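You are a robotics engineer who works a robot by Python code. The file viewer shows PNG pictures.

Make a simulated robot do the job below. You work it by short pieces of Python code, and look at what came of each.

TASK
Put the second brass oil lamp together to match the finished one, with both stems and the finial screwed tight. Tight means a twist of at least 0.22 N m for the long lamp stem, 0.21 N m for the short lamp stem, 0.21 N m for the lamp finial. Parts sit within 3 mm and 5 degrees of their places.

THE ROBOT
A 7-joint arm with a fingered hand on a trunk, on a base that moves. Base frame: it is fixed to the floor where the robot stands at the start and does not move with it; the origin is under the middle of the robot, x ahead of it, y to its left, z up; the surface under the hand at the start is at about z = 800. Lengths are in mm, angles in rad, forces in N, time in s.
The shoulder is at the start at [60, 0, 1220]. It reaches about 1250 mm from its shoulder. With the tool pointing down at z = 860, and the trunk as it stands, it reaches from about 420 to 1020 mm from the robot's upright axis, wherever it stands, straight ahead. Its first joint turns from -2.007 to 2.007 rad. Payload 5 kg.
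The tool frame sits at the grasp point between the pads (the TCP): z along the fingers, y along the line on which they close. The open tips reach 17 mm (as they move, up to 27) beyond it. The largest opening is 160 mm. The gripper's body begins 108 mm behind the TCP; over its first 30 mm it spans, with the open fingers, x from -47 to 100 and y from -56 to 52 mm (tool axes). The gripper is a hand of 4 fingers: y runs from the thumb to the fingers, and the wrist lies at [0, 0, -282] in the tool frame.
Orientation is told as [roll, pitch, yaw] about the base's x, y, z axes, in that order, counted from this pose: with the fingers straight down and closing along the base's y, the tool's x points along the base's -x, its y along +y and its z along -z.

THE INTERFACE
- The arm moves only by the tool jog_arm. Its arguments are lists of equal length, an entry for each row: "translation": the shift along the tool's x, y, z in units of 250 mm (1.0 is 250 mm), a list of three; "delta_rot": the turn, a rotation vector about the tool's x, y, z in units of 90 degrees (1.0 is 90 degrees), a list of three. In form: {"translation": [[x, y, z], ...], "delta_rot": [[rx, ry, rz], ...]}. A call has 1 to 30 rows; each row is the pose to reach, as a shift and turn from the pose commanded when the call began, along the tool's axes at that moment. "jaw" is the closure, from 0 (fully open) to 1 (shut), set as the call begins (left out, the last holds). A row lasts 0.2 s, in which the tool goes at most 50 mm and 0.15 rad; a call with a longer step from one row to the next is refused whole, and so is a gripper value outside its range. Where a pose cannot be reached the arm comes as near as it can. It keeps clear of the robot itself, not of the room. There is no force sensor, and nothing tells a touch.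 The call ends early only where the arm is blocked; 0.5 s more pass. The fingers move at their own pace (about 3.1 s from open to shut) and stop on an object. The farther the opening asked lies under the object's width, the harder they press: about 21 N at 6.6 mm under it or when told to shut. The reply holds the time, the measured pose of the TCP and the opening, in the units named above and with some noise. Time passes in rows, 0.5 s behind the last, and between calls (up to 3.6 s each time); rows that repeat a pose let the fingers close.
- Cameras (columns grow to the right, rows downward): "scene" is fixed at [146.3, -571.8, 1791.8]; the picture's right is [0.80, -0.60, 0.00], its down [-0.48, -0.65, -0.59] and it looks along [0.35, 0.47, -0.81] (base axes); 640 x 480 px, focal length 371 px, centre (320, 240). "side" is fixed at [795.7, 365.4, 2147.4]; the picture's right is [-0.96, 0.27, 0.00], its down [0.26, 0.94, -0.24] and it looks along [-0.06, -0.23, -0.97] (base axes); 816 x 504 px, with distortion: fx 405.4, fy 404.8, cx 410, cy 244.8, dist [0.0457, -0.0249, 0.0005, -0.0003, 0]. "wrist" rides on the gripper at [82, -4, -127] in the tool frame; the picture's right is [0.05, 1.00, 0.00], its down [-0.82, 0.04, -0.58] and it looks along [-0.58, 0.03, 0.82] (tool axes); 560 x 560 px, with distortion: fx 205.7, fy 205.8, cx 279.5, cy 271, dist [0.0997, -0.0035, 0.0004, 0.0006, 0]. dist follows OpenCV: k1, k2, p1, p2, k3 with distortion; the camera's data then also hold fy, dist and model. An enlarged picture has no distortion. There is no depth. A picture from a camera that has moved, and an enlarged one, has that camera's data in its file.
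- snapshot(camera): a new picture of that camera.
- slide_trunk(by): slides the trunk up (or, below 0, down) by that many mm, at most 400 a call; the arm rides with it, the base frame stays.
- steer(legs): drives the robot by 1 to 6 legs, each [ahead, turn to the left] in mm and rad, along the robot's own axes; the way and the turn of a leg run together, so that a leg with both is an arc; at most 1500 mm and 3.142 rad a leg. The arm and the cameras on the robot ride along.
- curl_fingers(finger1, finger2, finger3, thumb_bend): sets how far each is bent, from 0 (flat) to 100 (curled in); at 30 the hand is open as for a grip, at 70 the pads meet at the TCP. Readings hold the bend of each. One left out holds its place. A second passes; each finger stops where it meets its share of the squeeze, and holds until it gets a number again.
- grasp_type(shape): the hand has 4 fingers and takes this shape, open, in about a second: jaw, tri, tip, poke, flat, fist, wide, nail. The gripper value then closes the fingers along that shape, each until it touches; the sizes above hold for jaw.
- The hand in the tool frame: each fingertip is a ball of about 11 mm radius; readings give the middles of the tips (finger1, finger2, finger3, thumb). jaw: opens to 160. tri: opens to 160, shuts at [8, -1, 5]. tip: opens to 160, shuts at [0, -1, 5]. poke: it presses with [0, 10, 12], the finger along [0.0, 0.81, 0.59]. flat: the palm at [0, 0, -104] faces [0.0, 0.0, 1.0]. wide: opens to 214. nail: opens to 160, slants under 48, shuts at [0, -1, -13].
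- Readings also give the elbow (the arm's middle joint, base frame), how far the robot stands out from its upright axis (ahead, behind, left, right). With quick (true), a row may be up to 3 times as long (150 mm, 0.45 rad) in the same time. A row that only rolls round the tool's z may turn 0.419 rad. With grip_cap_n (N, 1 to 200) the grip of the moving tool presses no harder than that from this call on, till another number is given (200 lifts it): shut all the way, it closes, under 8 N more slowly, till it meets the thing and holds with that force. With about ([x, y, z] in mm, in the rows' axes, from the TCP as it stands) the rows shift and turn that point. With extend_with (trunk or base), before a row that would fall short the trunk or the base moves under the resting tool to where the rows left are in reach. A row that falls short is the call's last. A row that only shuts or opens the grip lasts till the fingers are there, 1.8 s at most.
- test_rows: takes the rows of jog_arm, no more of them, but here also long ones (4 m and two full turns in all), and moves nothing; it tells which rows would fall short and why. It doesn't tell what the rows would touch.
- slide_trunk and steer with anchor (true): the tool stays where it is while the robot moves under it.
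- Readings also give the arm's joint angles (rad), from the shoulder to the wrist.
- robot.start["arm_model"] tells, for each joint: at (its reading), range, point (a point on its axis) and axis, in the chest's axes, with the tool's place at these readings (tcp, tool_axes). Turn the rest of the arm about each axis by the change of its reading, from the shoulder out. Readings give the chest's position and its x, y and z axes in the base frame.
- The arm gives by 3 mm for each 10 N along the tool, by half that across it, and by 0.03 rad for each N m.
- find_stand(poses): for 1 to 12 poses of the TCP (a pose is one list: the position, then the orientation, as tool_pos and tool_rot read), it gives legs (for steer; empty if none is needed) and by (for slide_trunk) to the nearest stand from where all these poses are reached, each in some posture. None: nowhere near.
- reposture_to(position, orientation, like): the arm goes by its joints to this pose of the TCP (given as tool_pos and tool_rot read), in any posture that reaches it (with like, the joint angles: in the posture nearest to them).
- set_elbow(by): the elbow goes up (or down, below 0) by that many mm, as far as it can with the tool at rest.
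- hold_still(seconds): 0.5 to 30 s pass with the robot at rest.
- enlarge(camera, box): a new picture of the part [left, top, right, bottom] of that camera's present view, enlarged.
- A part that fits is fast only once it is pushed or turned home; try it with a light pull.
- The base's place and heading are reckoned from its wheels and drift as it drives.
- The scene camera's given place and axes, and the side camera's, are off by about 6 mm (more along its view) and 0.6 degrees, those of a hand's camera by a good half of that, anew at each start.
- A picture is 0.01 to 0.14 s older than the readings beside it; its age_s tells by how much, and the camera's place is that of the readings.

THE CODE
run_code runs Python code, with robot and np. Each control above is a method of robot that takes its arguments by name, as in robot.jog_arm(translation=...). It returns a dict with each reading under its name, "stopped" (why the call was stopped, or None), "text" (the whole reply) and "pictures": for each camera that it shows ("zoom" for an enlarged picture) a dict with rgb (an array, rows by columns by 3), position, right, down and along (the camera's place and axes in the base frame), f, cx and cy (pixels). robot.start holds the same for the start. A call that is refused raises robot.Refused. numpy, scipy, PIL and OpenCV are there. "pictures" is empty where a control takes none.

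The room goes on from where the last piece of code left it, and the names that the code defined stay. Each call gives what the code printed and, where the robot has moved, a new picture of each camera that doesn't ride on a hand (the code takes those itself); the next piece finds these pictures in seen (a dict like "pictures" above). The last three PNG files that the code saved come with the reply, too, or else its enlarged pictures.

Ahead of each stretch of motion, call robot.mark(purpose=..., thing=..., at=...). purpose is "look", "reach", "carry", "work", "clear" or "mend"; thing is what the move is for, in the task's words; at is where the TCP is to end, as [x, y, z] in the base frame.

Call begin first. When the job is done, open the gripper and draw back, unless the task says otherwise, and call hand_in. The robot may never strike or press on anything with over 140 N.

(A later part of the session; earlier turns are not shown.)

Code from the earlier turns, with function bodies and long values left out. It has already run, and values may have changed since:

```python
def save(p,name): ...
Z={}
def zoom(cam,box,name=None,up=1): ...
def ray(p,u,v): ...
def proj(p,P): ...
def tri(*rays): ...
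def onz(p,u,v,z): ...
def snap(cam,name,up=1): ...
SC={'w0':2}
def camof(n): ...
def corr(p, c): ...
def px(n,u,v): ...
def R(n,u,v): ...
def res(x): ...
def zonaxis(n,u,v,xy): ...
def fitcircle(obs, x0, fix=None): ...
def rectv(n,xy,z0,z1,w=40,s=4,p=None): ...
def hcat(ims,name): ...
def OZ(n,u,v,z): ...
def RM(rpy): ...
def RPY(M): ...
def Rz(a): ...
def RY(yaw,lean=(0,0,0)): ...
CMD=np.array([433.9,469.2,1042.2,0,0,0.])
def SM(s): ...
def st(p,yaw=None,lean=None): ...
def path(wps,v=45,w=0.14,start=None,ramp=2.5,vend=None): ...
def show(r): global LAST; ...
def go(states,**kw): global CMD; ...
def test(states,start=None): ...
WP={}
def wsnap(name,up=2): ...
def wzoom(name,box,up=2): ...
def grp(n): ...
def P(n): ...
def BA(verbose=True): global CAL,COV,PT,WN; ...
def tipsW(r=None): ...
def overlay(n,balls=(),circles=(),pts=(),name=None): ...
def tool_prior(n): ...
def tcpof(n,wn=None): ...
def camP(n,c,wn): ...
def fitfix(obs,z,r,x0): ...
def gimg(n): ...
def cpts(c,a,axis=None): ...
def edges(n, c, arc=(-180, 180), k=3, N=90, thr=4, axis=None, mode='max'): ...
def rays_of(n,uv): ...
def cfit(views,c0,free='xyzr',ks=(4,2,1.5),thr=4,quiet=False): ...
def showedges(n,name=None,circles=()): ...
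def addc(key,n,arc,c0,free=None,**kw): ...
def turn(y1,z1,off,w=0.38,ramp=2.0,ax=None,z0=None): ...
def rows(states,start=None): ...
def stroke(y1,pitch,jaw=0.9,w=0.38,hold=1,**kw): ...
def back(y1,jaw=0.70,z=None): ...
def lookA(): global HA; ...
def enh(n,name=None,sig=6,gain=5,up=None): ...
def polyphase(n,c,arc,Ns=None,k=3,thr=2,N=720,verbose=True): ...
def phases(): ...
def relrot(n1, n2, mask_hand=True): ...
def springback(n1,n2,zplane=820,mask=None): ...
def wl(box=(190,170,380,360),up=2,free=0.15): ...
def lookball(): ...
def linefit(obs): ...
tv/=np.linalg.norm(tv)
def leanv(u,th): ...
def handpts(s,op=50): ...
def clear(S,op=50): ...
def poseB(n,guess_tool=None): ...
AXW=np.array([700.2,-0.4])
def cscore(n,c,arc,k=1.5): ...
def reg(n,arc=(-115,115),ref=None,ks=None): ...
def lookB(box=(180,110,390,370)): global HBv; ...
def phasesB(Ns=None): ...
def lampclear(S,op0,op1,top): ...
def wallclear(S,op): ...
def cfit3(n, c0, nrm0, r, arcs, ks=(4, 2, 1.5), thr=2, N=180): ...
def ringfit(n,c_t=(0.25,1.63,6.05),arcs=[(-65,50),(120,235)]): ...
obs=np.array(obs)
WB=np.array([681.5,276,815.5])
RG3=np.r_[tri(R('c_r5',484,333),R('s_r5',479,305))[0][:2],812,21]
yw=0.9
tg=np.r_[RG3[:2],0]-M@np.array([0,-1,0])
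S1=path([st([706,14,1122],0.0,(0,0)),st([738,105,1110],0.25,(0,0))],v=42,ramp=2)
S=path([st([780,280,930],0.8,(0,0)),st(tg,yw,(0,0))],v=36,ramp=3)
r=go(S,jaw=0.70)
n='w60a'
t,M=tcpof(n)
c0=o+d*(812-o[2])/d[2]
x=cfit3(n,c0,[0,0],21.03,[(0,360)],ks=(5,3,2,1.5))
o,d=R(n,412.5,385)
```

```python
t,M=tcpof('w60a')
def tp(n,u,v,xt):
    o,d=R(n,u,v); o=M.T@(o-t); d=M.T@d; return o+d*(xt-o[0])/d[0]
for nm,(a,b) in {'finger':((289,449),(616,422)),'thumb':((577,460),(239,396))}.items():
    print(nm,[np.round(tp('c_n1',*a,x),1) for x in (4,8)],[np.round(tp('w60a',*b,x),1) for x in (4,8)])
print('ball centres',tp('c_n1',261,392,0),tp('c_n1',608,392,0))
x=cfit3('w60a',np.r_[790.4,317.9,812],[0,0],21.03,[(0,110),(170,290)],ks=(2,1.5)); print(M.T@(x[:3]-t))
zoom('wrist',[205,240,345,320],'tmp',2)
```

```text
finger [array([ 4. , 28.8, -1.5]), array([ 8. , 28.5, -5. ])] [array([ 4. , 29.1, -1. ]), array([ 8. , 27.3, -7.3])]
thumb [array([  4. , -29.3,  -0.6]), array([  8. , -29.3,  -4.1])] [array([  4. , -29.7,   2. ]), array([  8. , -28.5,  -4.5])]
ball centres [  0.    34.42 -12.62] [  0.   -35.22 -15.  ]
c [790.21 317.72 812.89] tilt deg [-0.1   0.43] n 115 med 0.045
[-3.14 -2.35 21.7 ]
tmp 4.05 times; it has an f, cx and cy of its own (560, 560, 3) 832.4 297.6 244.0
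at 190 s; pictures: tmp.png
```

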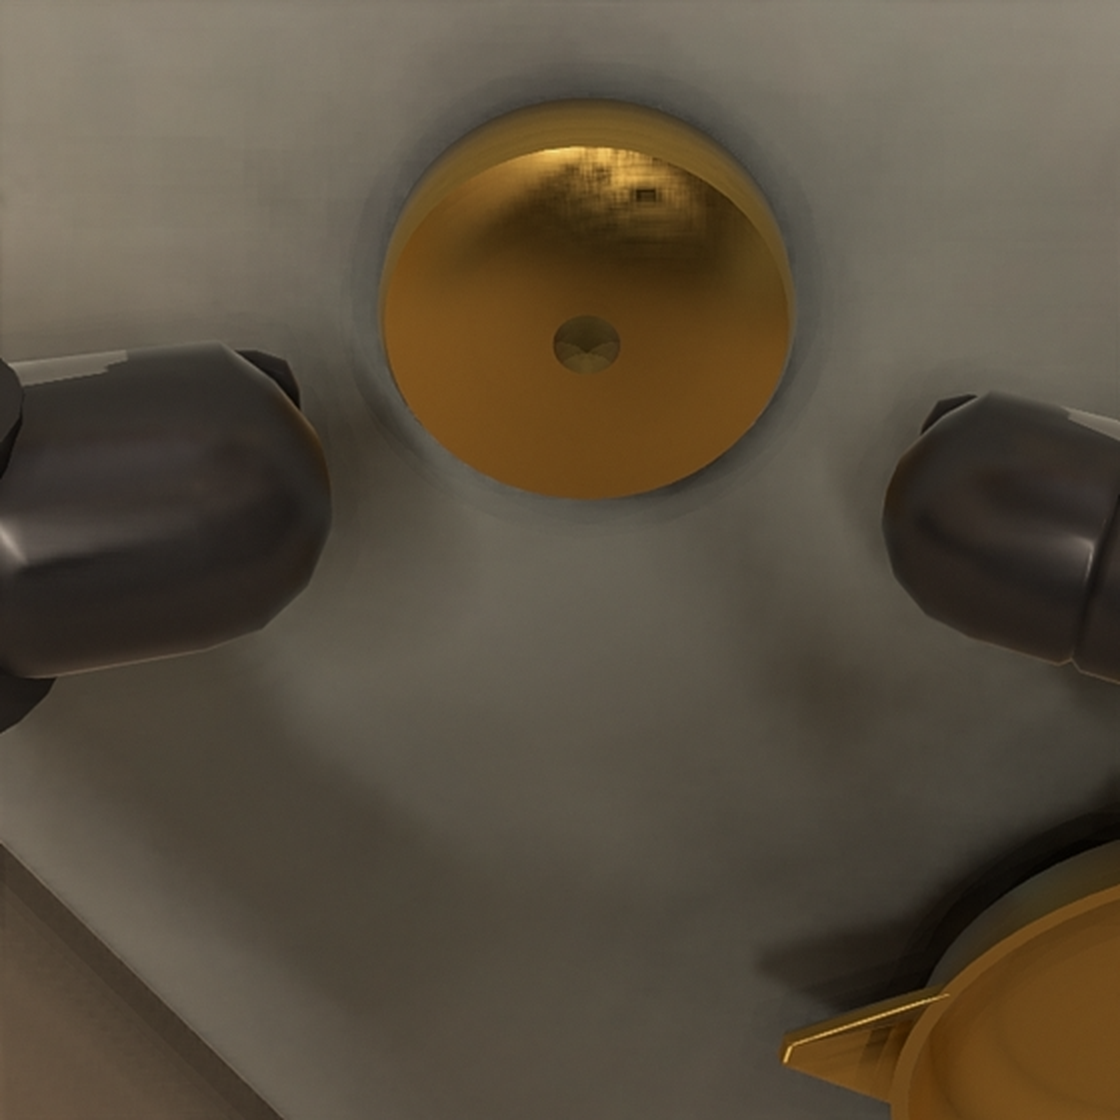

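```python
RG3=np.array([790.3,317.8,812.8,21.03]); M=SM(CMD)
tg=np.r_[RG3[:2],0]-M@np.array([0.3,-0.5,0])+np.array([1.0,0.5,0]); tg[2]=808
S=path([st([tg[0],tg[1],822]),st(tg)],v=11,ramp=1.5); print(len(S),tg)
robot.mark(purpose='mend',thing='flat brass ring',at=[tg[0],tg[1],800])
r=go(S)
def ringfit2(n,c0,arcs=[(-55,45),(130,230)],ks=(3,2,1.5),n0=(0,0)):
    t,M=tcpof(n); dy=np.degrees(WP[n][0][3]+0.1)
    x=cfit3(n,c0,list(n0),21.03,[(a+dy,b+dy) for a,b in arcs],ks=ks)
    print(n,'tool',M.T@(x[:3]-t),'tcp',t); return x
n=wl((190,190,370,370),1.5); x=ringfit2(n,RG3[:3],ks=(5,3,2,1.5)); showedges(n)
```

```text
4 [791.09 318.85 808.  ]
t 191.7 pos [790.6, 319.3, 805.6] rot [-0.001, 0.003, 0.901] err [-0.49  0.45 -2.4 ] [-3.   1.1  1. ] w 48.4 stop None
  tips [[30.5, 122.9, -13.1], [0.1, 34.4, -12.2], [-29.1, 123.2, -12.9], [0.6, -37.5, -14.3]] bend [2.0, 62.0, 2.0, 45.0]
  q [-0.223, 1.124, 0.316, 1.333, -0.424, 0.754, -1.787] elbow [513.1, 116.2, 1401.1] chest [0.5, 1.1, 1220.0]
w61a 3.17 times; it has an f, cx and cy of its own (560, 560, 3) 652.0 278.5 253.0
c [791.18 318.83 810.99] tilt deg [ 0.3  -0.09] n 98 med 0.036
w61a tool [-0.22 -0.57 -5.36] tcp [790.59 319.   805.63]
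at 192 s; pictures: scene, side, w61a.png
```

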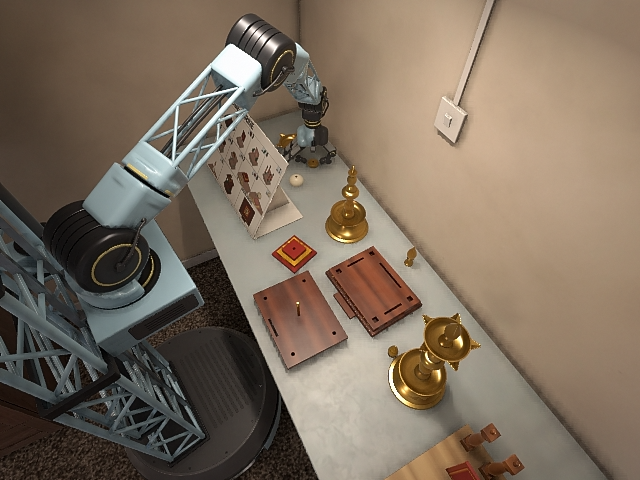

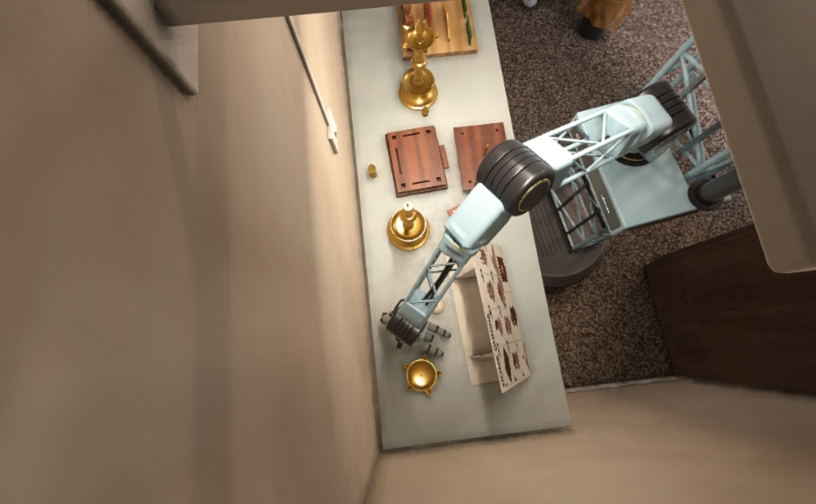

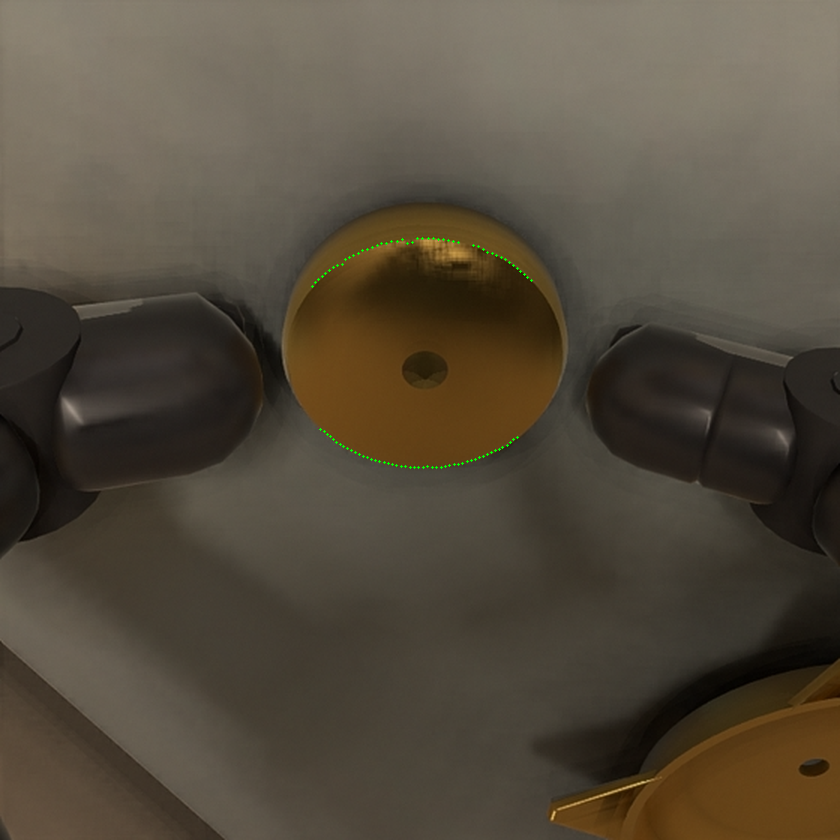

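```python
s=st([791.2,318.9,801.0])
robot.mark(purpose='mend',thing='flat brass ring',at=s[:3].tolist())
r=go([st([791.15,318.9,804]),s])
n=wl((190,190,370,370),1.5); x=ringfit2(n,np.r_[791,318.7,811],ks=(5,3,2,1.5))
r=go([s]*4,jaw=1.0,grip_cap_n=8)
n=wl((190,190,370,370),1.5); x=ringfit2(n,x[:3],ks=(5,3,2,1.5)); showedges(n)
zoom('scene',[290,140,340,178],'c_n2',1.5)
```

```text
t 192.5 pos [788.8, 317.8, 800.9] rot [-0.001, 0.003, 0.901] err [-2.4 -1.1 -0.1] [-3.   1.1  1. ] w 48.4 stop None
  tips [[30.5, 122.9, -13.1], [0.1, 34.4, -12.2], [-29.1, 123.2, -12.9], [0.6, -37.5, -14.3]] bend [2.0, 62.0, 2.0, 45.0]
  q [-0.225, 1.131, 0.314, 1.332, -0.426, 0.747, -1.787] elbow [515.8, 116.7, 1394.6] chest [0.4, 1.0, 1220.0]
w62a 3.17 times; it has an f, cx and cy of its own (560, 560, 3) 652.0 278.5 253.0
c [790.18 317.84 812.08] tilt deg [0.1  0.09] n 99 med 0.044
w62a tool [ -0.88  -0.32 -11.29] tcp [789.36 317.32 800.8 ]
t 194.1 pos [790.9, 319.7, 802.1] rot [0.013, 0.004, 0.9] err [-0.3  0.8  1.1] [ 4.9 12.7 -0. ] w 37.1 stop None
  tips [[29.8, 113.4, -4.7], [0.2, 27.8, -12.0], [-29.8, 113.4, -4.6], [-0.3, -30.9, -14.0]] bend [11.0, 66.0, 11.0, 50.0]
  q [-0.216, 1.133, 0.323, 1.325, -0.419, 0.759, -1.798] elbow [516.8, 119.8, 1393.5] chest [0.1, 1.0, 1220.0]
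w63a 3.17 times; it has an f, cx and cy of its own (560, 560, 3) 652.0 278.5 253.0
c [790.79 318.47 811.8 ] tilt deg [0.1  0.11] n 98 med 0.045
w63a tool [-0.63 -0.25 -9.46] tcp [790.1  318.18 802.35]
c_n2 12.63 times; it has an f, cx and cy of its own (480, 640, 3) 4686.5 383.2 1263.2
at 194 s; pictures: scene, side, w62a.png, w63a.png, c_n2.png
```

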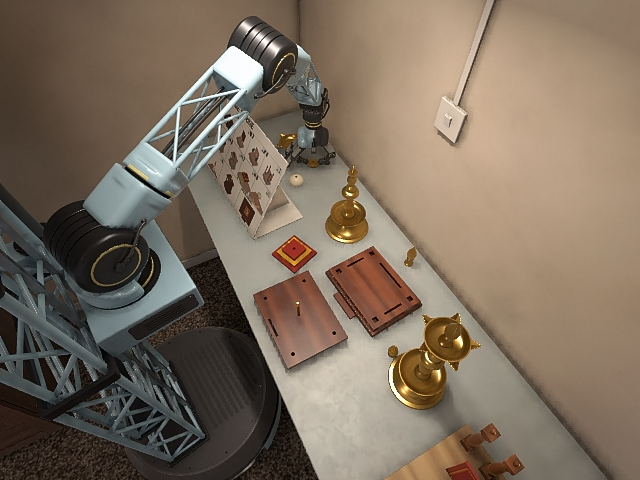

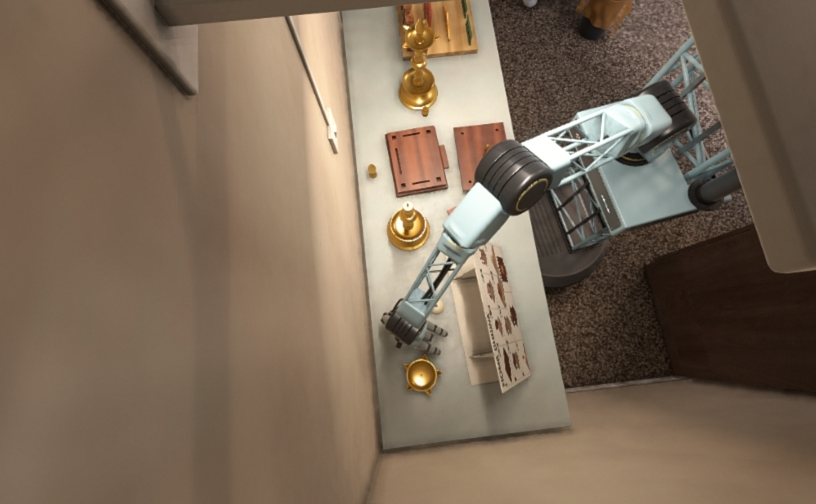

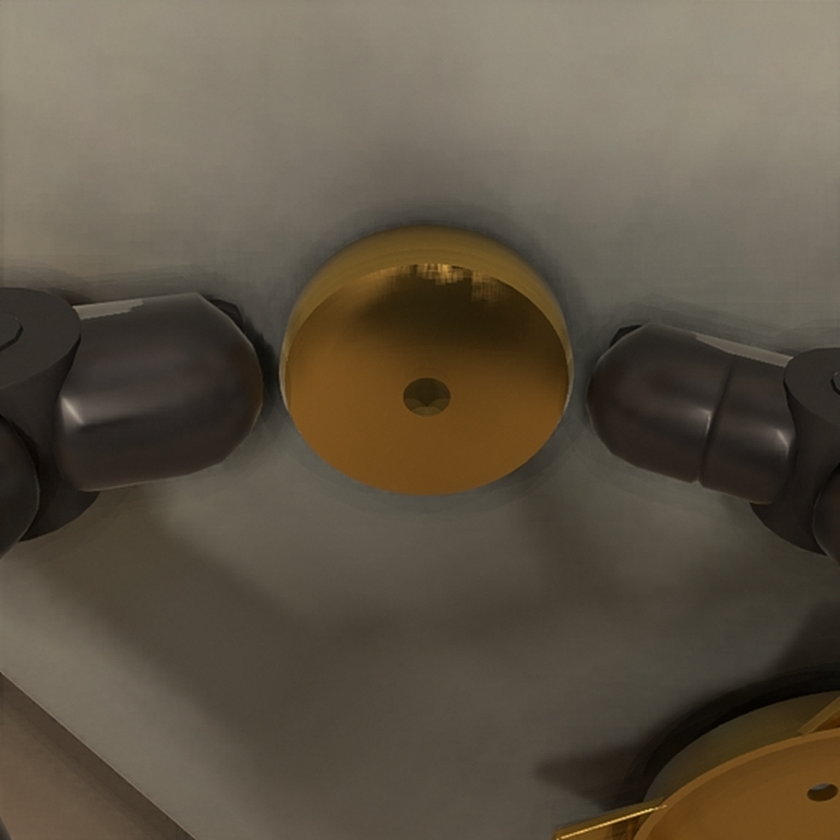

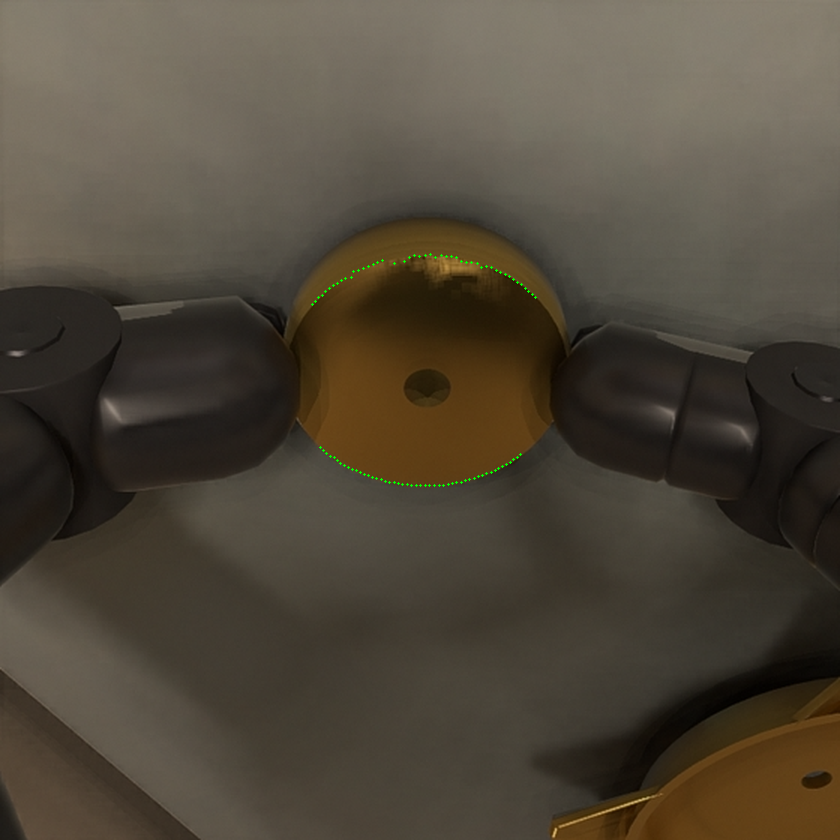

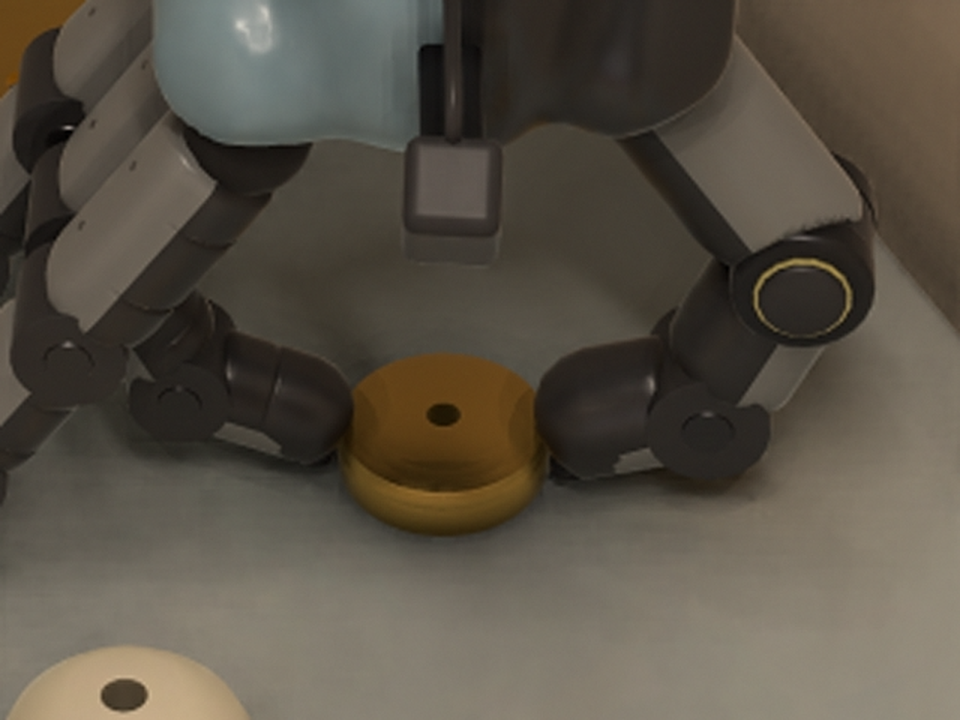

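```python
S=path([st([791.2,318.5,809]),st([796,298,812])],v=3.2,ramp=1.5); print(len(S))
robot.mark(purpose='mend',thing='flat brass ring',at=S[-1][:3].tolist())
r=go(S)
n=wl((190,190,370,370),1.5); t,M=tcpof(n); x=ringfit2(n,t+M@np.array([-0.6,-0.25,-9.0]),ks=(6,4,3,2,1.5)); showedges(n)
zoom('scene',[293,140,343,178],'c_n3',1.5)
```

```text
11
t 196.8 pos [794.6, 298.9, 811.4] rot [0.004, 0.003, 0.9] err [-1.4  0.9 -0.6] [ 0.1  5.  -0. ] w 33.4 stop None
  tips [[30.2, 107.8, -0.9], [0.1, 28.2, -11.1], [-29.9, 97.5, 3.6], [0.0, -30.4, -12.9]] bend [15.0, 66.0, 25.0, 52.0]
  q [-0.19, 1.11, 0.321, 1.353, -0.424, 0.75, -1.812] elbow [518.5, 102.6, 1404.4] chest [0.4, 1.0, 1220.0]
w64a 3.17 times; it has an f, cx and cy of its own (560, 560, 3) 652.0 278.5 253.0
c [747.08 248.47 946.33] tilt deg [ 7.37 64.26] n 12 med 0.0
w64a tool [  68.67    6.8  -134.29] tcp [794.54 298.07 811.86]
c_n3 12.63 times; it has an f, cx and cy of its own (480, 640, 3) 4686.5 345.3 1263.2
at 197 s; pictures: scene, side, w64a.png, c_n3.png
```

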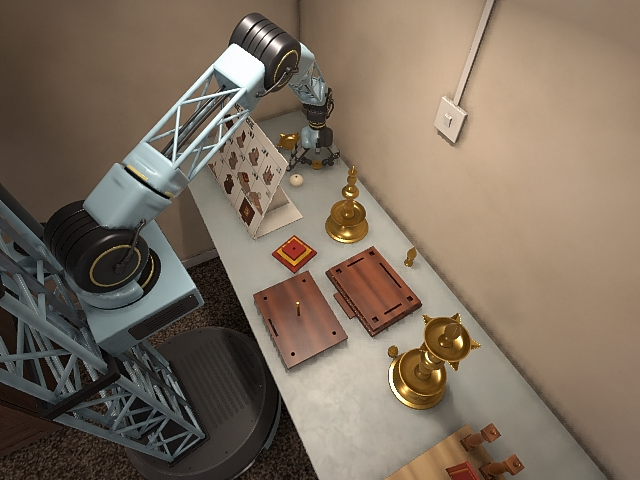

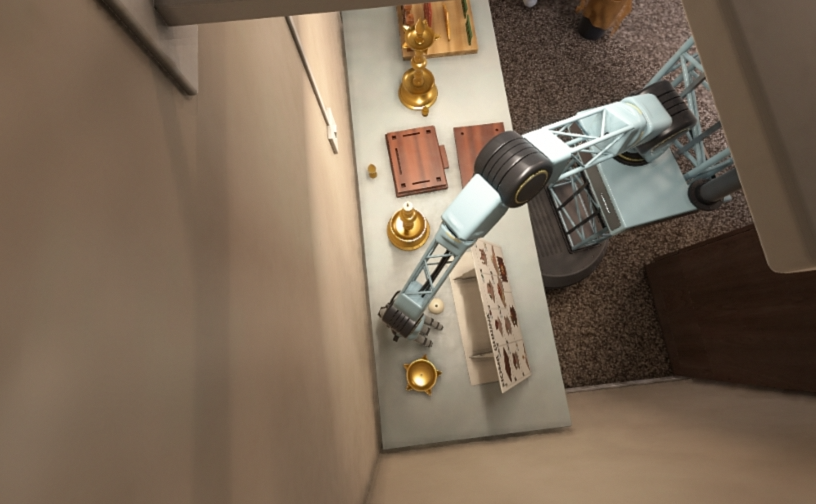

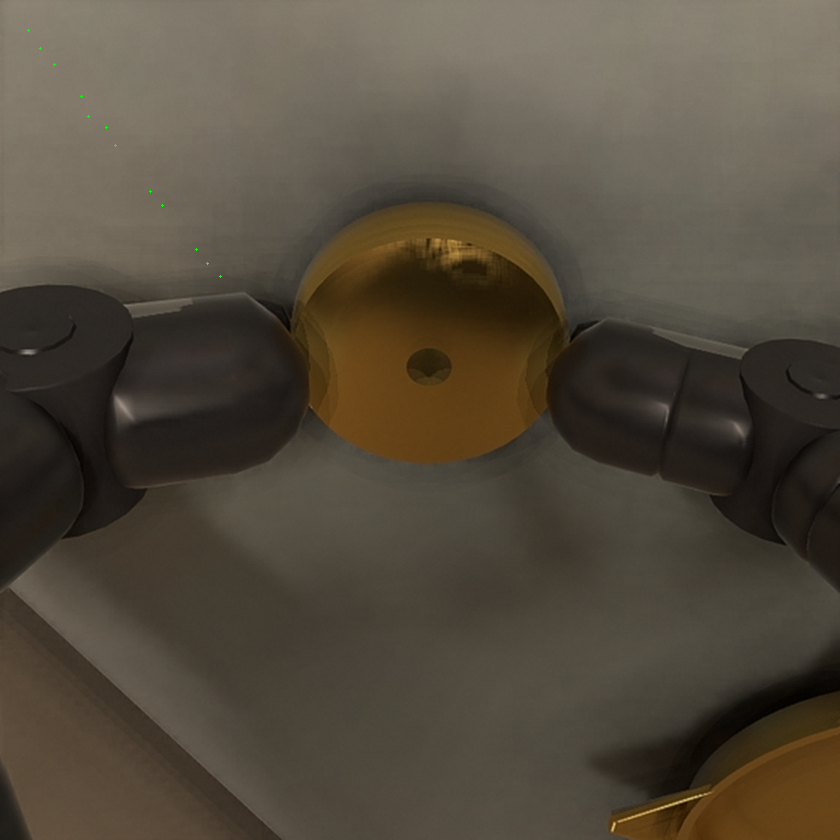

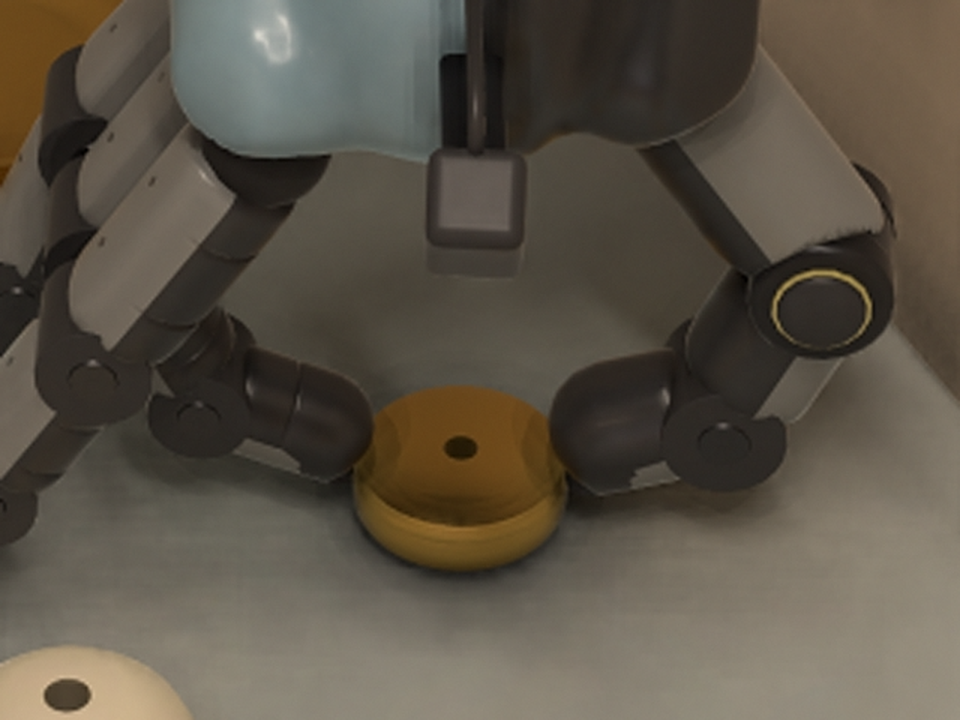

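```python
n='w64a'; t,M=tcpof(n); x=ringfit2(n,t+M@np.array([-0.2,0.0,-4.3]),ks=(3,2,1.5)); showedges(n)
for n,(u,v) in {'w62a':(427,397),'w63a':(427.5,387.5),'w64a':(429.5,367)}.items():
    t,M=tcpof(n); o,d=R(n,u,v); o=M.T@(o-t); d=M.T@d; print(n,o+d*(-0.6-o[0])/d[0])
print(tri(R('c_n3',460,447),R('w64a',429.5,367)),tri(R('c_n2',443,414),R('w63a',427.5,387.5)))
p=P('c_n3'); 
for nm,(u,v) in {'c_n1':(445,510),'c_n2':(443,414),'c_n3':(460,447)}.items(): print(nm,OZ(nm,u,v,814.5))
```

```text
c [795.14 299.04 815.06] tilt deg [0.47 0.63] n 98 med 0.066
w64a tool [-1.12  0.14 -3.2 ] tcp [794.54 298.07 811.86]
w62a [ -0.6   -0.21 -13.73]
w63a [ -0.6   -0.12 -11.35]
w64a [-0.6   0.24 -5.98]
(array([794.84, 299.17, 817.25]), [0.2004371033785633, 0.20043710337881984]) (array([789.89, 317.79, 815.22]), [0.26445814630705394, 0.264458146307374])
c_n1 [790.27 318.06 814.5 ]
c_n2 [790.18 318.63 814.5 ]
c_n3 [796.51 301.76 814.5 ]
at 197 s; pictures: w64a.png
```

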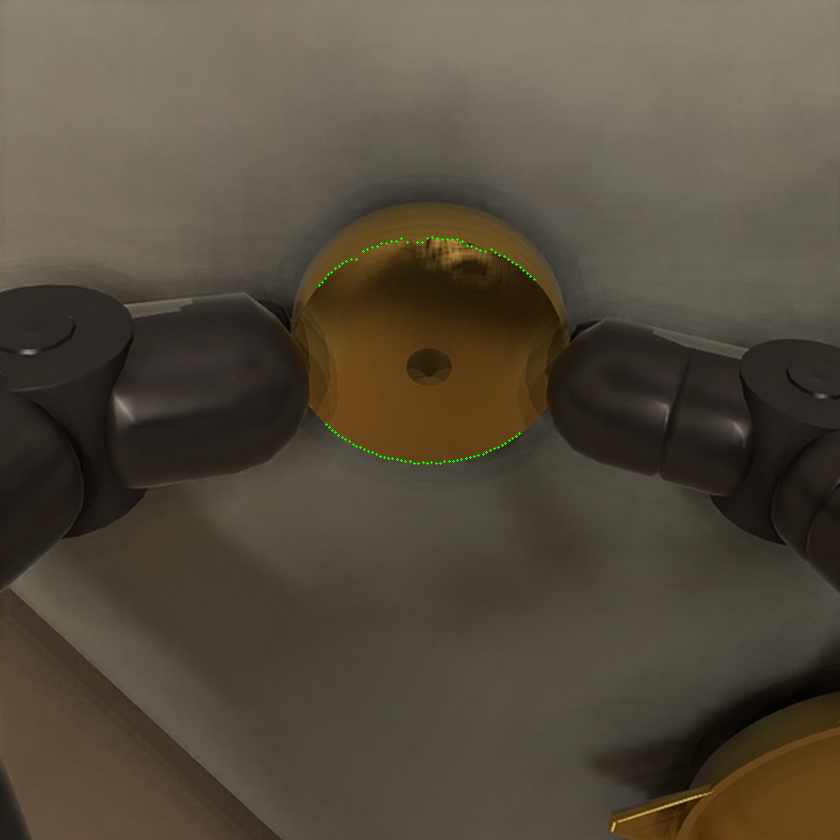

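```python
S=path([st([796,292,818],0.83),st([792,250,824],0.35)],v=5.5,w=0.07,ramp=1.5); print(len(S))
for s in S[::2]:
    M=SM(s); print([ (round(np.linalg.norm(obs-(s[:3]+M@np.array([xx,104,0])),axis=1).min()-12), round(np.linalg.norm(WB-(s[:3]+M@np.array([xx,104,0])))-37)) for xx in (30,-30)],end=' ')
robot.mark(purpose='mend',thing='flat brass ring',at=S[-1][:3].tolist())
r=go(S,grip_cap_n=12)
n=wl((190,190,370,370),1.5); t,M=tcpof(n)
zoom('scene',[298,143,348,181],'c_n4',1.5)
```

```text
11
[(78, 28), (19, 85)] [(74, 31), (15, 87)] [(70, 33), (18, 89)] [(67, 36), (26, 91)] [(64, 39), (37, 93)] [(64, 41), (47, 95)] t 199.3 pos [790.1, 249.4, 823.5] rot [-0.004, 0.007, 0.354] err [-1.9 -0.6 -0.5] [-6.2  5.2  4. ] w 33.4 stop None
  tips [[30.2, 107.8, -0.9], [0.1, 28.2, -11.1], [-30.0, 95.3, 4.1], [0.0, -30.4, -12.9]] bend [15.0, 66.0, 27.0, 52.0]
  q [-0.201, 1.045, 0.202, 1.433, -0.281, 0.695, -1.401] elbow [499.4, 100.5, 1434.6] chest [0.6, 1.3, 1220.0]
w65a 3.17 times; it has an f, cx and cy of its own (560, 560, 3) 652.0 278.5 253.0
c_n4 12.63 times; it has an f, cx and cy of its own (480, 640, 3) 4686.5 282.1 1225.3
at 199 s; pictures: scene, side, w65a.png, c_n4.png
```

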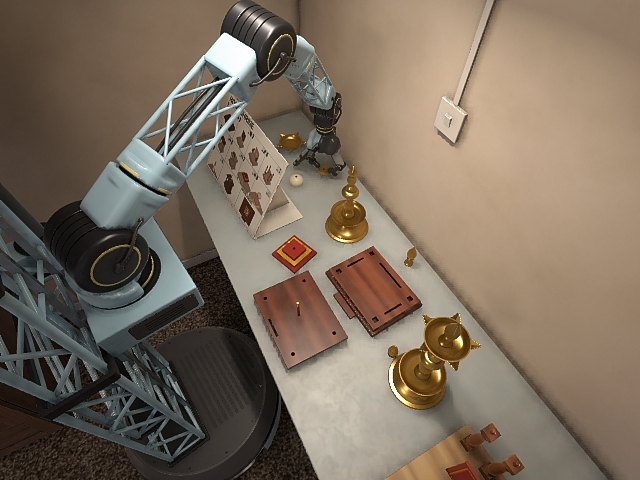

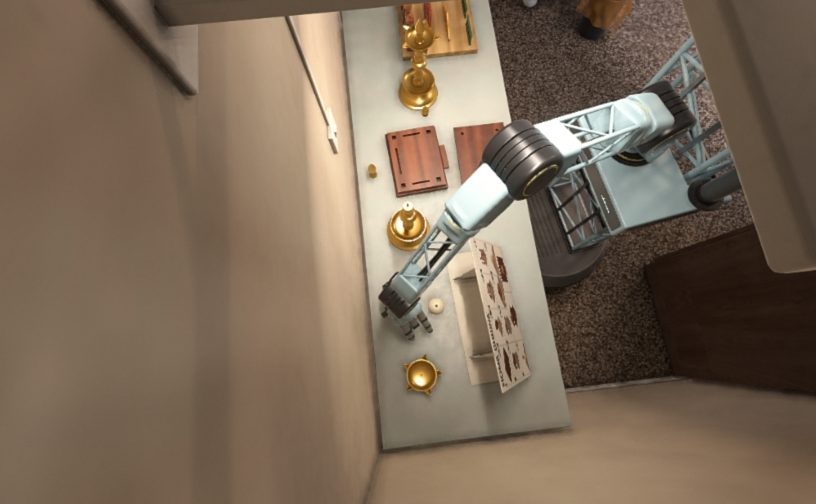

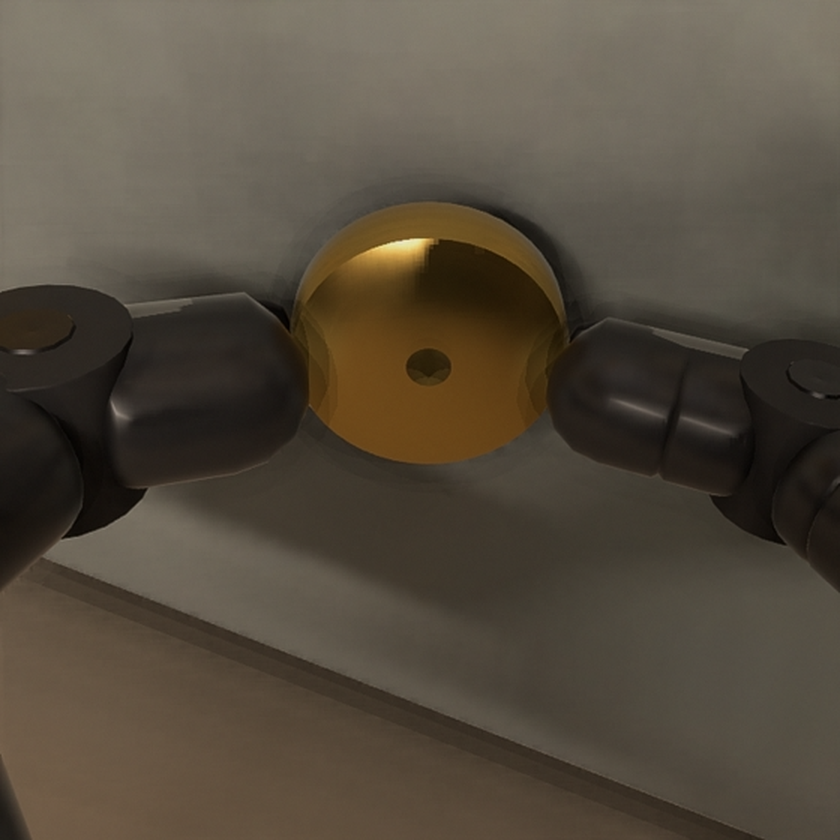

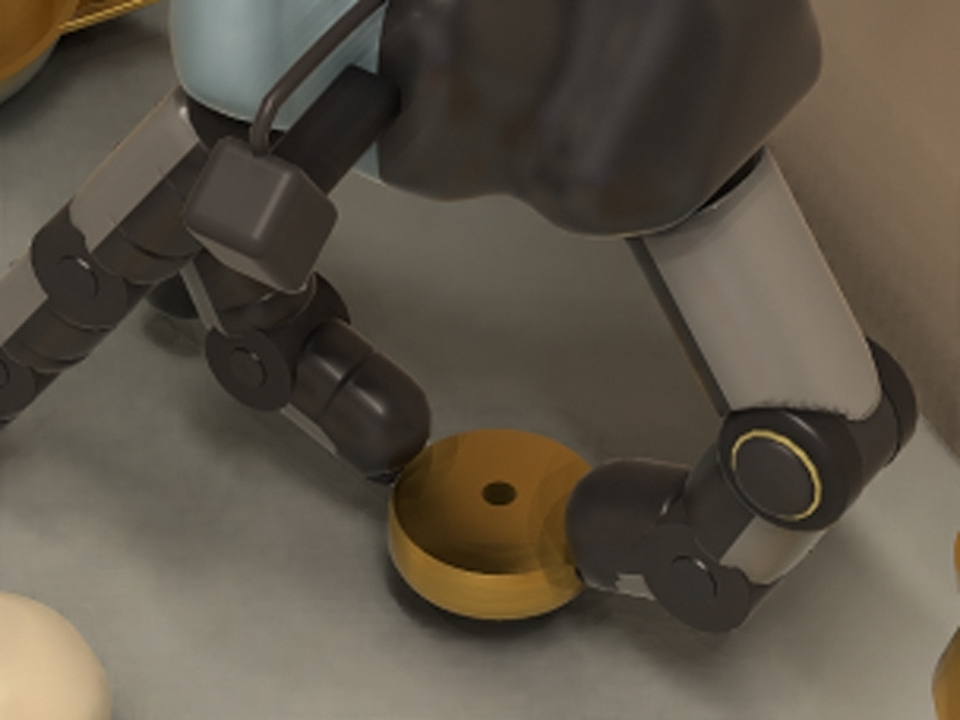

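```python
am=robot.start['arm_model']; print(am)
LH=leanv(tv,np.pi/2)
def hs(z,psi,back=0,th=np.pi/2,u=tv): return np.r_[AXW+np.array(u)*back,z,psi,leanv(u,th)]
for nm,S in {'up first':[hs(1100,1.3,0,0),hs(1060,1.3,0,0),hs(1060,1.35,0,0.8),hs(1058,1.419),hs(1100,1.419),hs(1110,-0.15,60),hs(1100,-1.723),hs(1058,-1.723)],
 'down first a':[hs(1100,-0.7,0,0),hs(1100,-1.7,0,0),hs(1060,-1.7,0,0.8),hs(1058,-1.723),hs(1100,-1.723),hs(1130,-3.3,0),hs(1100,-4.864),hs(1058,-4.864)],
 'down first b':[hs(1100,-0.7,0,0),hs(1100,-1.7,0,0),hs(1060,-1.7,0,0.8),hs(1058,-1.723),hs(1100,-1.723),hs(1110,-0.15,60),hs(1100,1.419),hs(1058,1.419)]}.items():
    print(nm); test(S)
```

```text
{'at': [-0.64088, 0.49323, 0.32009, 1.95721, -0.22654, 0.72536, -0.47508], 'range': [[-1.95477, 1.95477], [-0.31416, 2.70526], [-2.56563, 2.56563], [0.03491, 2.56563], [-2.86234, 2.86234], [-2.00713, 2.00713], [-3.00197, 3.00197]], 'point': [[59.9, -0.3, -99.9], [59.9, -0.3, 0.1], [116.7, 42.1, 132.0], [270.1, 173.4, 420.4], [337.9, 284.0, 338.1], [433.0, 468.9, 103.7], [433.0, 468.9, 33.7]], 'axis': [[0.0001, 0.0002, -1.0], [-0.598, 0.8015, 0.0002], [0.3794, 0.2829, 0.8809], [-0.7897, 0.595, 0.1491], [0.3035, 0.5902, -0.7481], [-0.8893, 0.4574, 0.0001], [0.0001, 0.0003, -1.0]], 'slides': [False, False, False, False, False, False, False], 'tcp': [433.0, 469.0, -178.1], 'tool_axes': [[-1.0, -0.0001, -0.0001], [-0.0001, 1.0, 0.0003], [0.0001, 0.0003, -1.0]]}
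up first
8 every row is in reach
fingertips at the last pose, as now bent (base frame): [[806.0, -16.0, 1027.0], [729.0, 6.0, 1057.0], [793.0, -19.0, 1087.0], [672.0, 17.0, 1057.0]]
down first a
8 would fall short: row 7, 8 (row 7: the arm would meet the robot's body; short by 6.0 mm and 0.559 rad; another posture of the arm reaches the last pose; with extend_with the robot looks for a place from which the rows are in reach)
fingertips at the last pose, as now bent (base frame): [[593.0, 17.0, 1087.0], [673.0, 15.0, 1057.0], [605.0, 10.0, 1027.0], [731.0, 8.0, 1057.0]]
down first b
8 every row is in reach
fingertips at the last pose, as now bent (base frame): [[593.0, 17.0, 1087.0], [673.0, 15.0, 1057.0], [605.0, 10.0, 1027.0], [731.0, 8.0, 1057.0]]
at 199 s; pictures: scene, side
```

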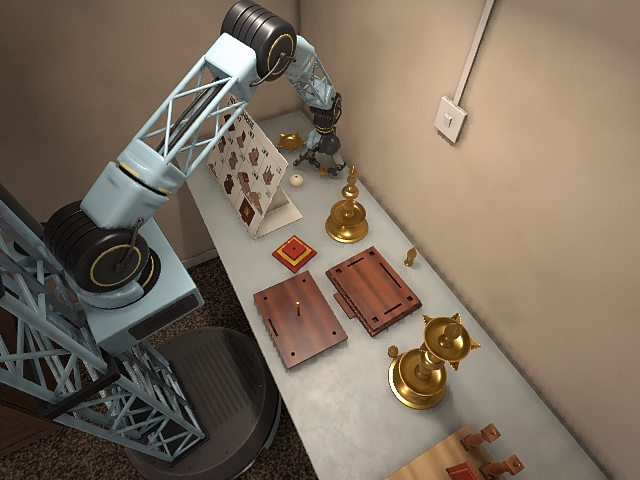

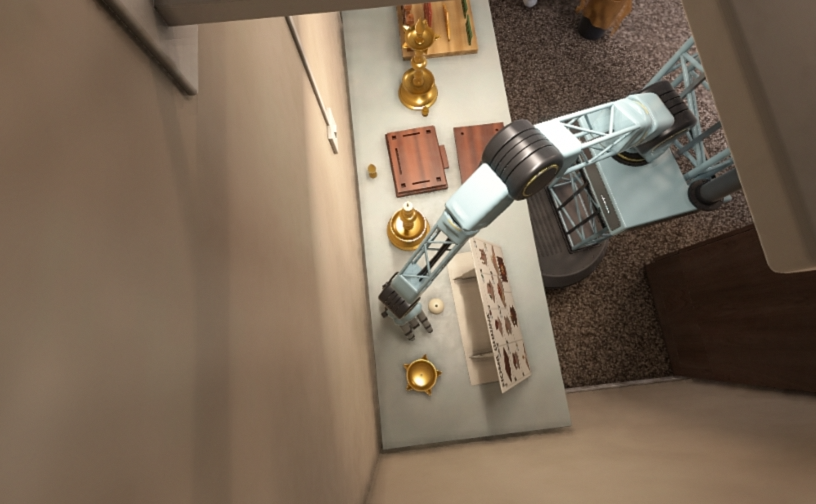

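```python
n='w65a'; t,M=tcpof(n); x=ringfit2(n,t+M@np.array([-1.1,0.1,-3.2]),ks=(3,2,1.5)); ct=M.T@(x[:3]-t)
yw=1.25; M=RY(yw); hv=np.r_[AXW,1078.3+6.5+11.8]-M@np.array([-0.9,0.15,-3.3])+np.array([0.8,0,0.8])
S=path([st([790,240,870],0.42),st([765,160,1030],0.8),st([722,55,1108],1.1),st([hv[0]+1,hv[1]+4,1106],1.24),st(hv,yw)],v=25,ramp=5)
print(len(S),hv); wallclear(S,44); clear(S,44); test(S)
robot.mark(purpose='carry',thing='flat brass ring',at=hv.tolist())
r=go(S)
n=wl((190,130,380,340),1.5,free=0.05)
zoom('scene',[328,145,381,185],'c_n5',1.5)
```

```text
c [791.17 249.6  826.  ] tilt deg [0.44 0.21] n 98 med 0.036
w65a tool [-1.17  0.04 -3.19] tcp [790.08 249.14 822.82]
22 [ 700.86   -1.3  1094.1 ]
wall (np.float64(59.6), 'wrist', 0)
{'wall': (52.8, 'box', 0), 'left': (288.7, 'f3', 0), 'table': (11.8, 'thumbt', 0), 'cardtop': (56.0, 'f1', 13)}
22 every row is in reach
fingertips at the last pose, as now bent (base frame): [[588.0, 4.0, 1094.0], [673.0, 7.0, 1104.0], [619.0, 57.0, 1089.0], [728.0, -11.0, 1106.0]]
t 204.1 pos [700.5, -0.6, 1094.9] rot [0.003, -0.002, 1.248] err [-0.36  0.7   0.8 ] [ 2.8  2.2 -2. ] w 33.4 stop None
  tips [[30.2, 107.8, -0.9], [0.1, 28.2, -11.1], [-30.0, 95.3, 4.1], [0.0, -30.4, -12.9]] bend [15.0, 66.0, 27.0, 52.0]
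  q [0.405, 0.52, 0.525, 1.817, -0.325, 0.892, -2.552] elbow [323.3, -89.6, 1638.6] chest [0.5, 1.0, 1220.4]
w66a 2.75 times; it has an f, cx and cy of its own (560, 560, 3) 566.3 265.9 372.3
c_n5 12.00 times; it has an f, cx and cy of its own (480, 640, 3) 4452.1 -94.0 1140.0
at 204 s; pictures: scene, side, w66a.png, c_n5.png
```

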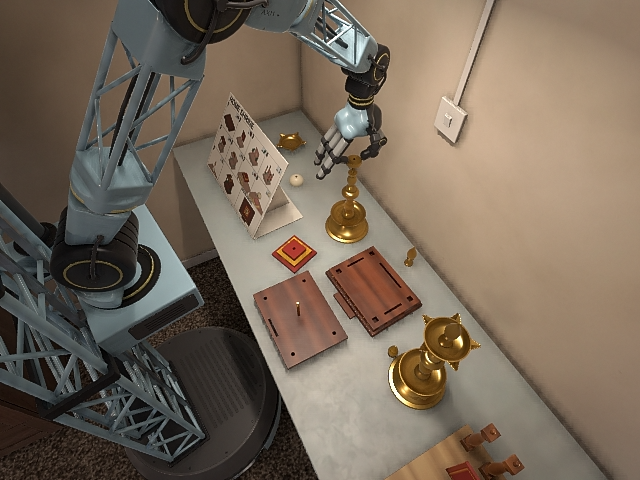

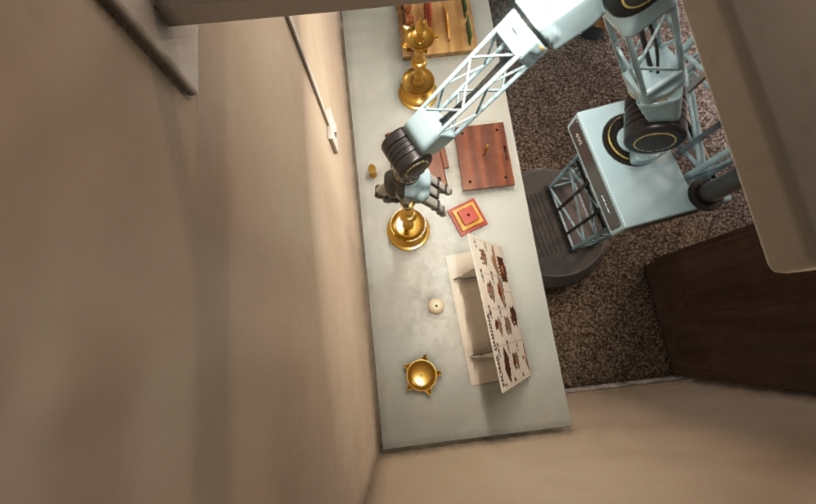

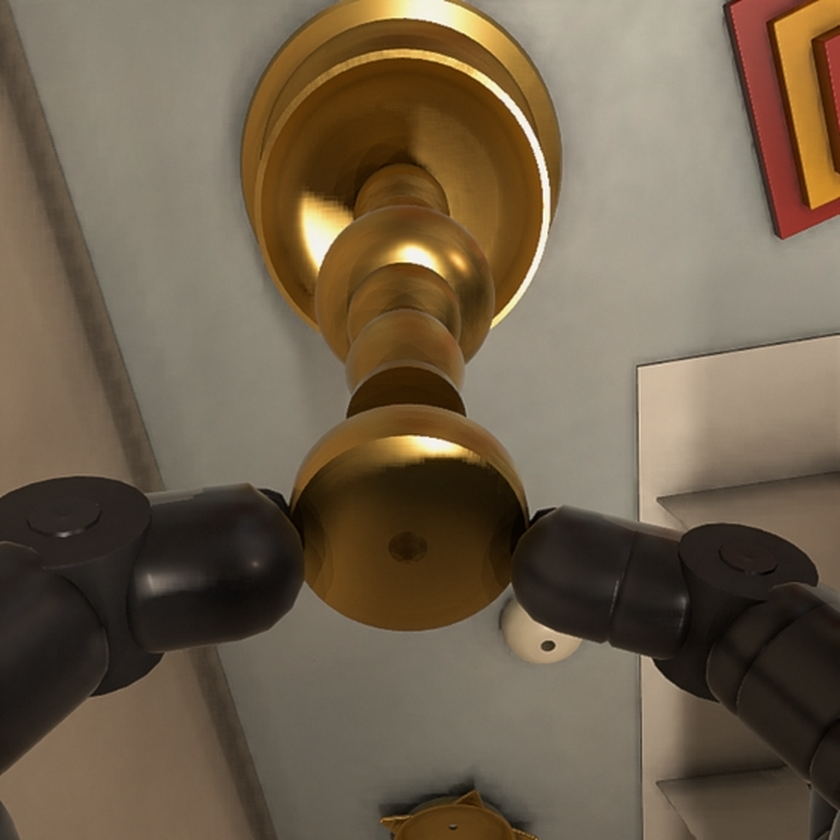

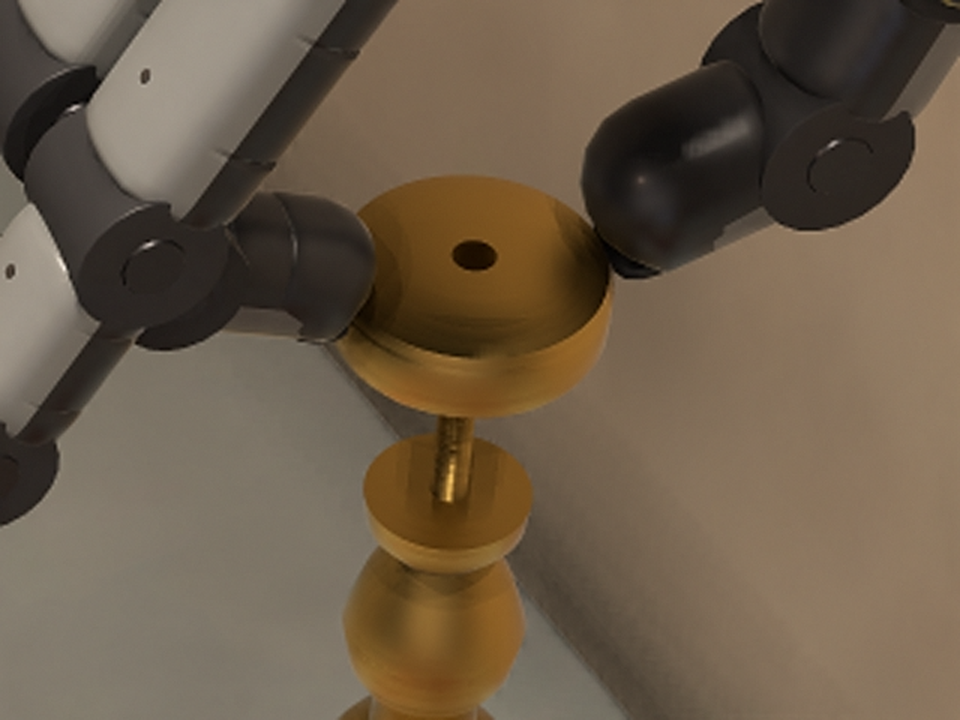

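```python
n='w66a'; dy=np.degrees(1.25)
import inspect; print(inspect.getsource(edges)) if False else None
reg(n,arc=(-115,115)); t,M=tcpof(n); print('tcp',t,t-CMD[:3])
fl=cfit({n:(-65,65)},np.r_[AXW,1052.3,13.52],'xy',ks=(3,2,1.5),thr=2); 
x=ringfit2(n,t+M@np.array([-1.15,0.05,-3.2]),ks=(2,1.5,1.2)); showedges(n)
flc=cfit({'c_n5':(0,360)},np.r_[AXW,1052.3,13.52],'xy',ks=(3,2,1.5),thr=2)
X,e=tri(R('c_n5',474,255),R(n,407.5,547)); print('hole',X,e)
for z in (1099.5,1100.5,1101.5): print(z,OZ('c_n5',474,255,z),OZ(n,407.5,547,z))
overlay('c_n5',circles=[np.r_[x[:3],21.03],flc],pts=[np.r_[flc[:2],1078.3]])
```

```text
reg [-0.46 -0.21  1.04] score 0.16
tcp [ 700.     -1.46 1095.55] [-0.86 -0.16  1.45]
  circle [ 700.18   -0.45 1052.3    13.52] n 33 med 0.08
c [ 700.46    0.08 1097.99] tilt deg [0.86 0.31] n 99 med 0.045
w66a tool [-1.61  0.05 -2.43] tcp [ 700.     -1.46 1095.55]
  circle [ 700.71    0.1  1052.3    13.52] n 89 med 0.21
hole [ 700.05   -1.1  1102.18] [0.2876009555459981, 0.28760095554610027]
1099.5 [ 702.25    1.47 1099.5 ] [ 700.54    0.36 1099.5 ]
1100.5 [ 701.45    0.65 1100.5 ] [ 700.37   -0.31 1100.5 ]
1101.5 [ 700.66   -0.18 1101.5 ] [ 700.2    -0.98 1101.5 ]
at 204 s; pictures: w66a.png, c_n5.png
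```

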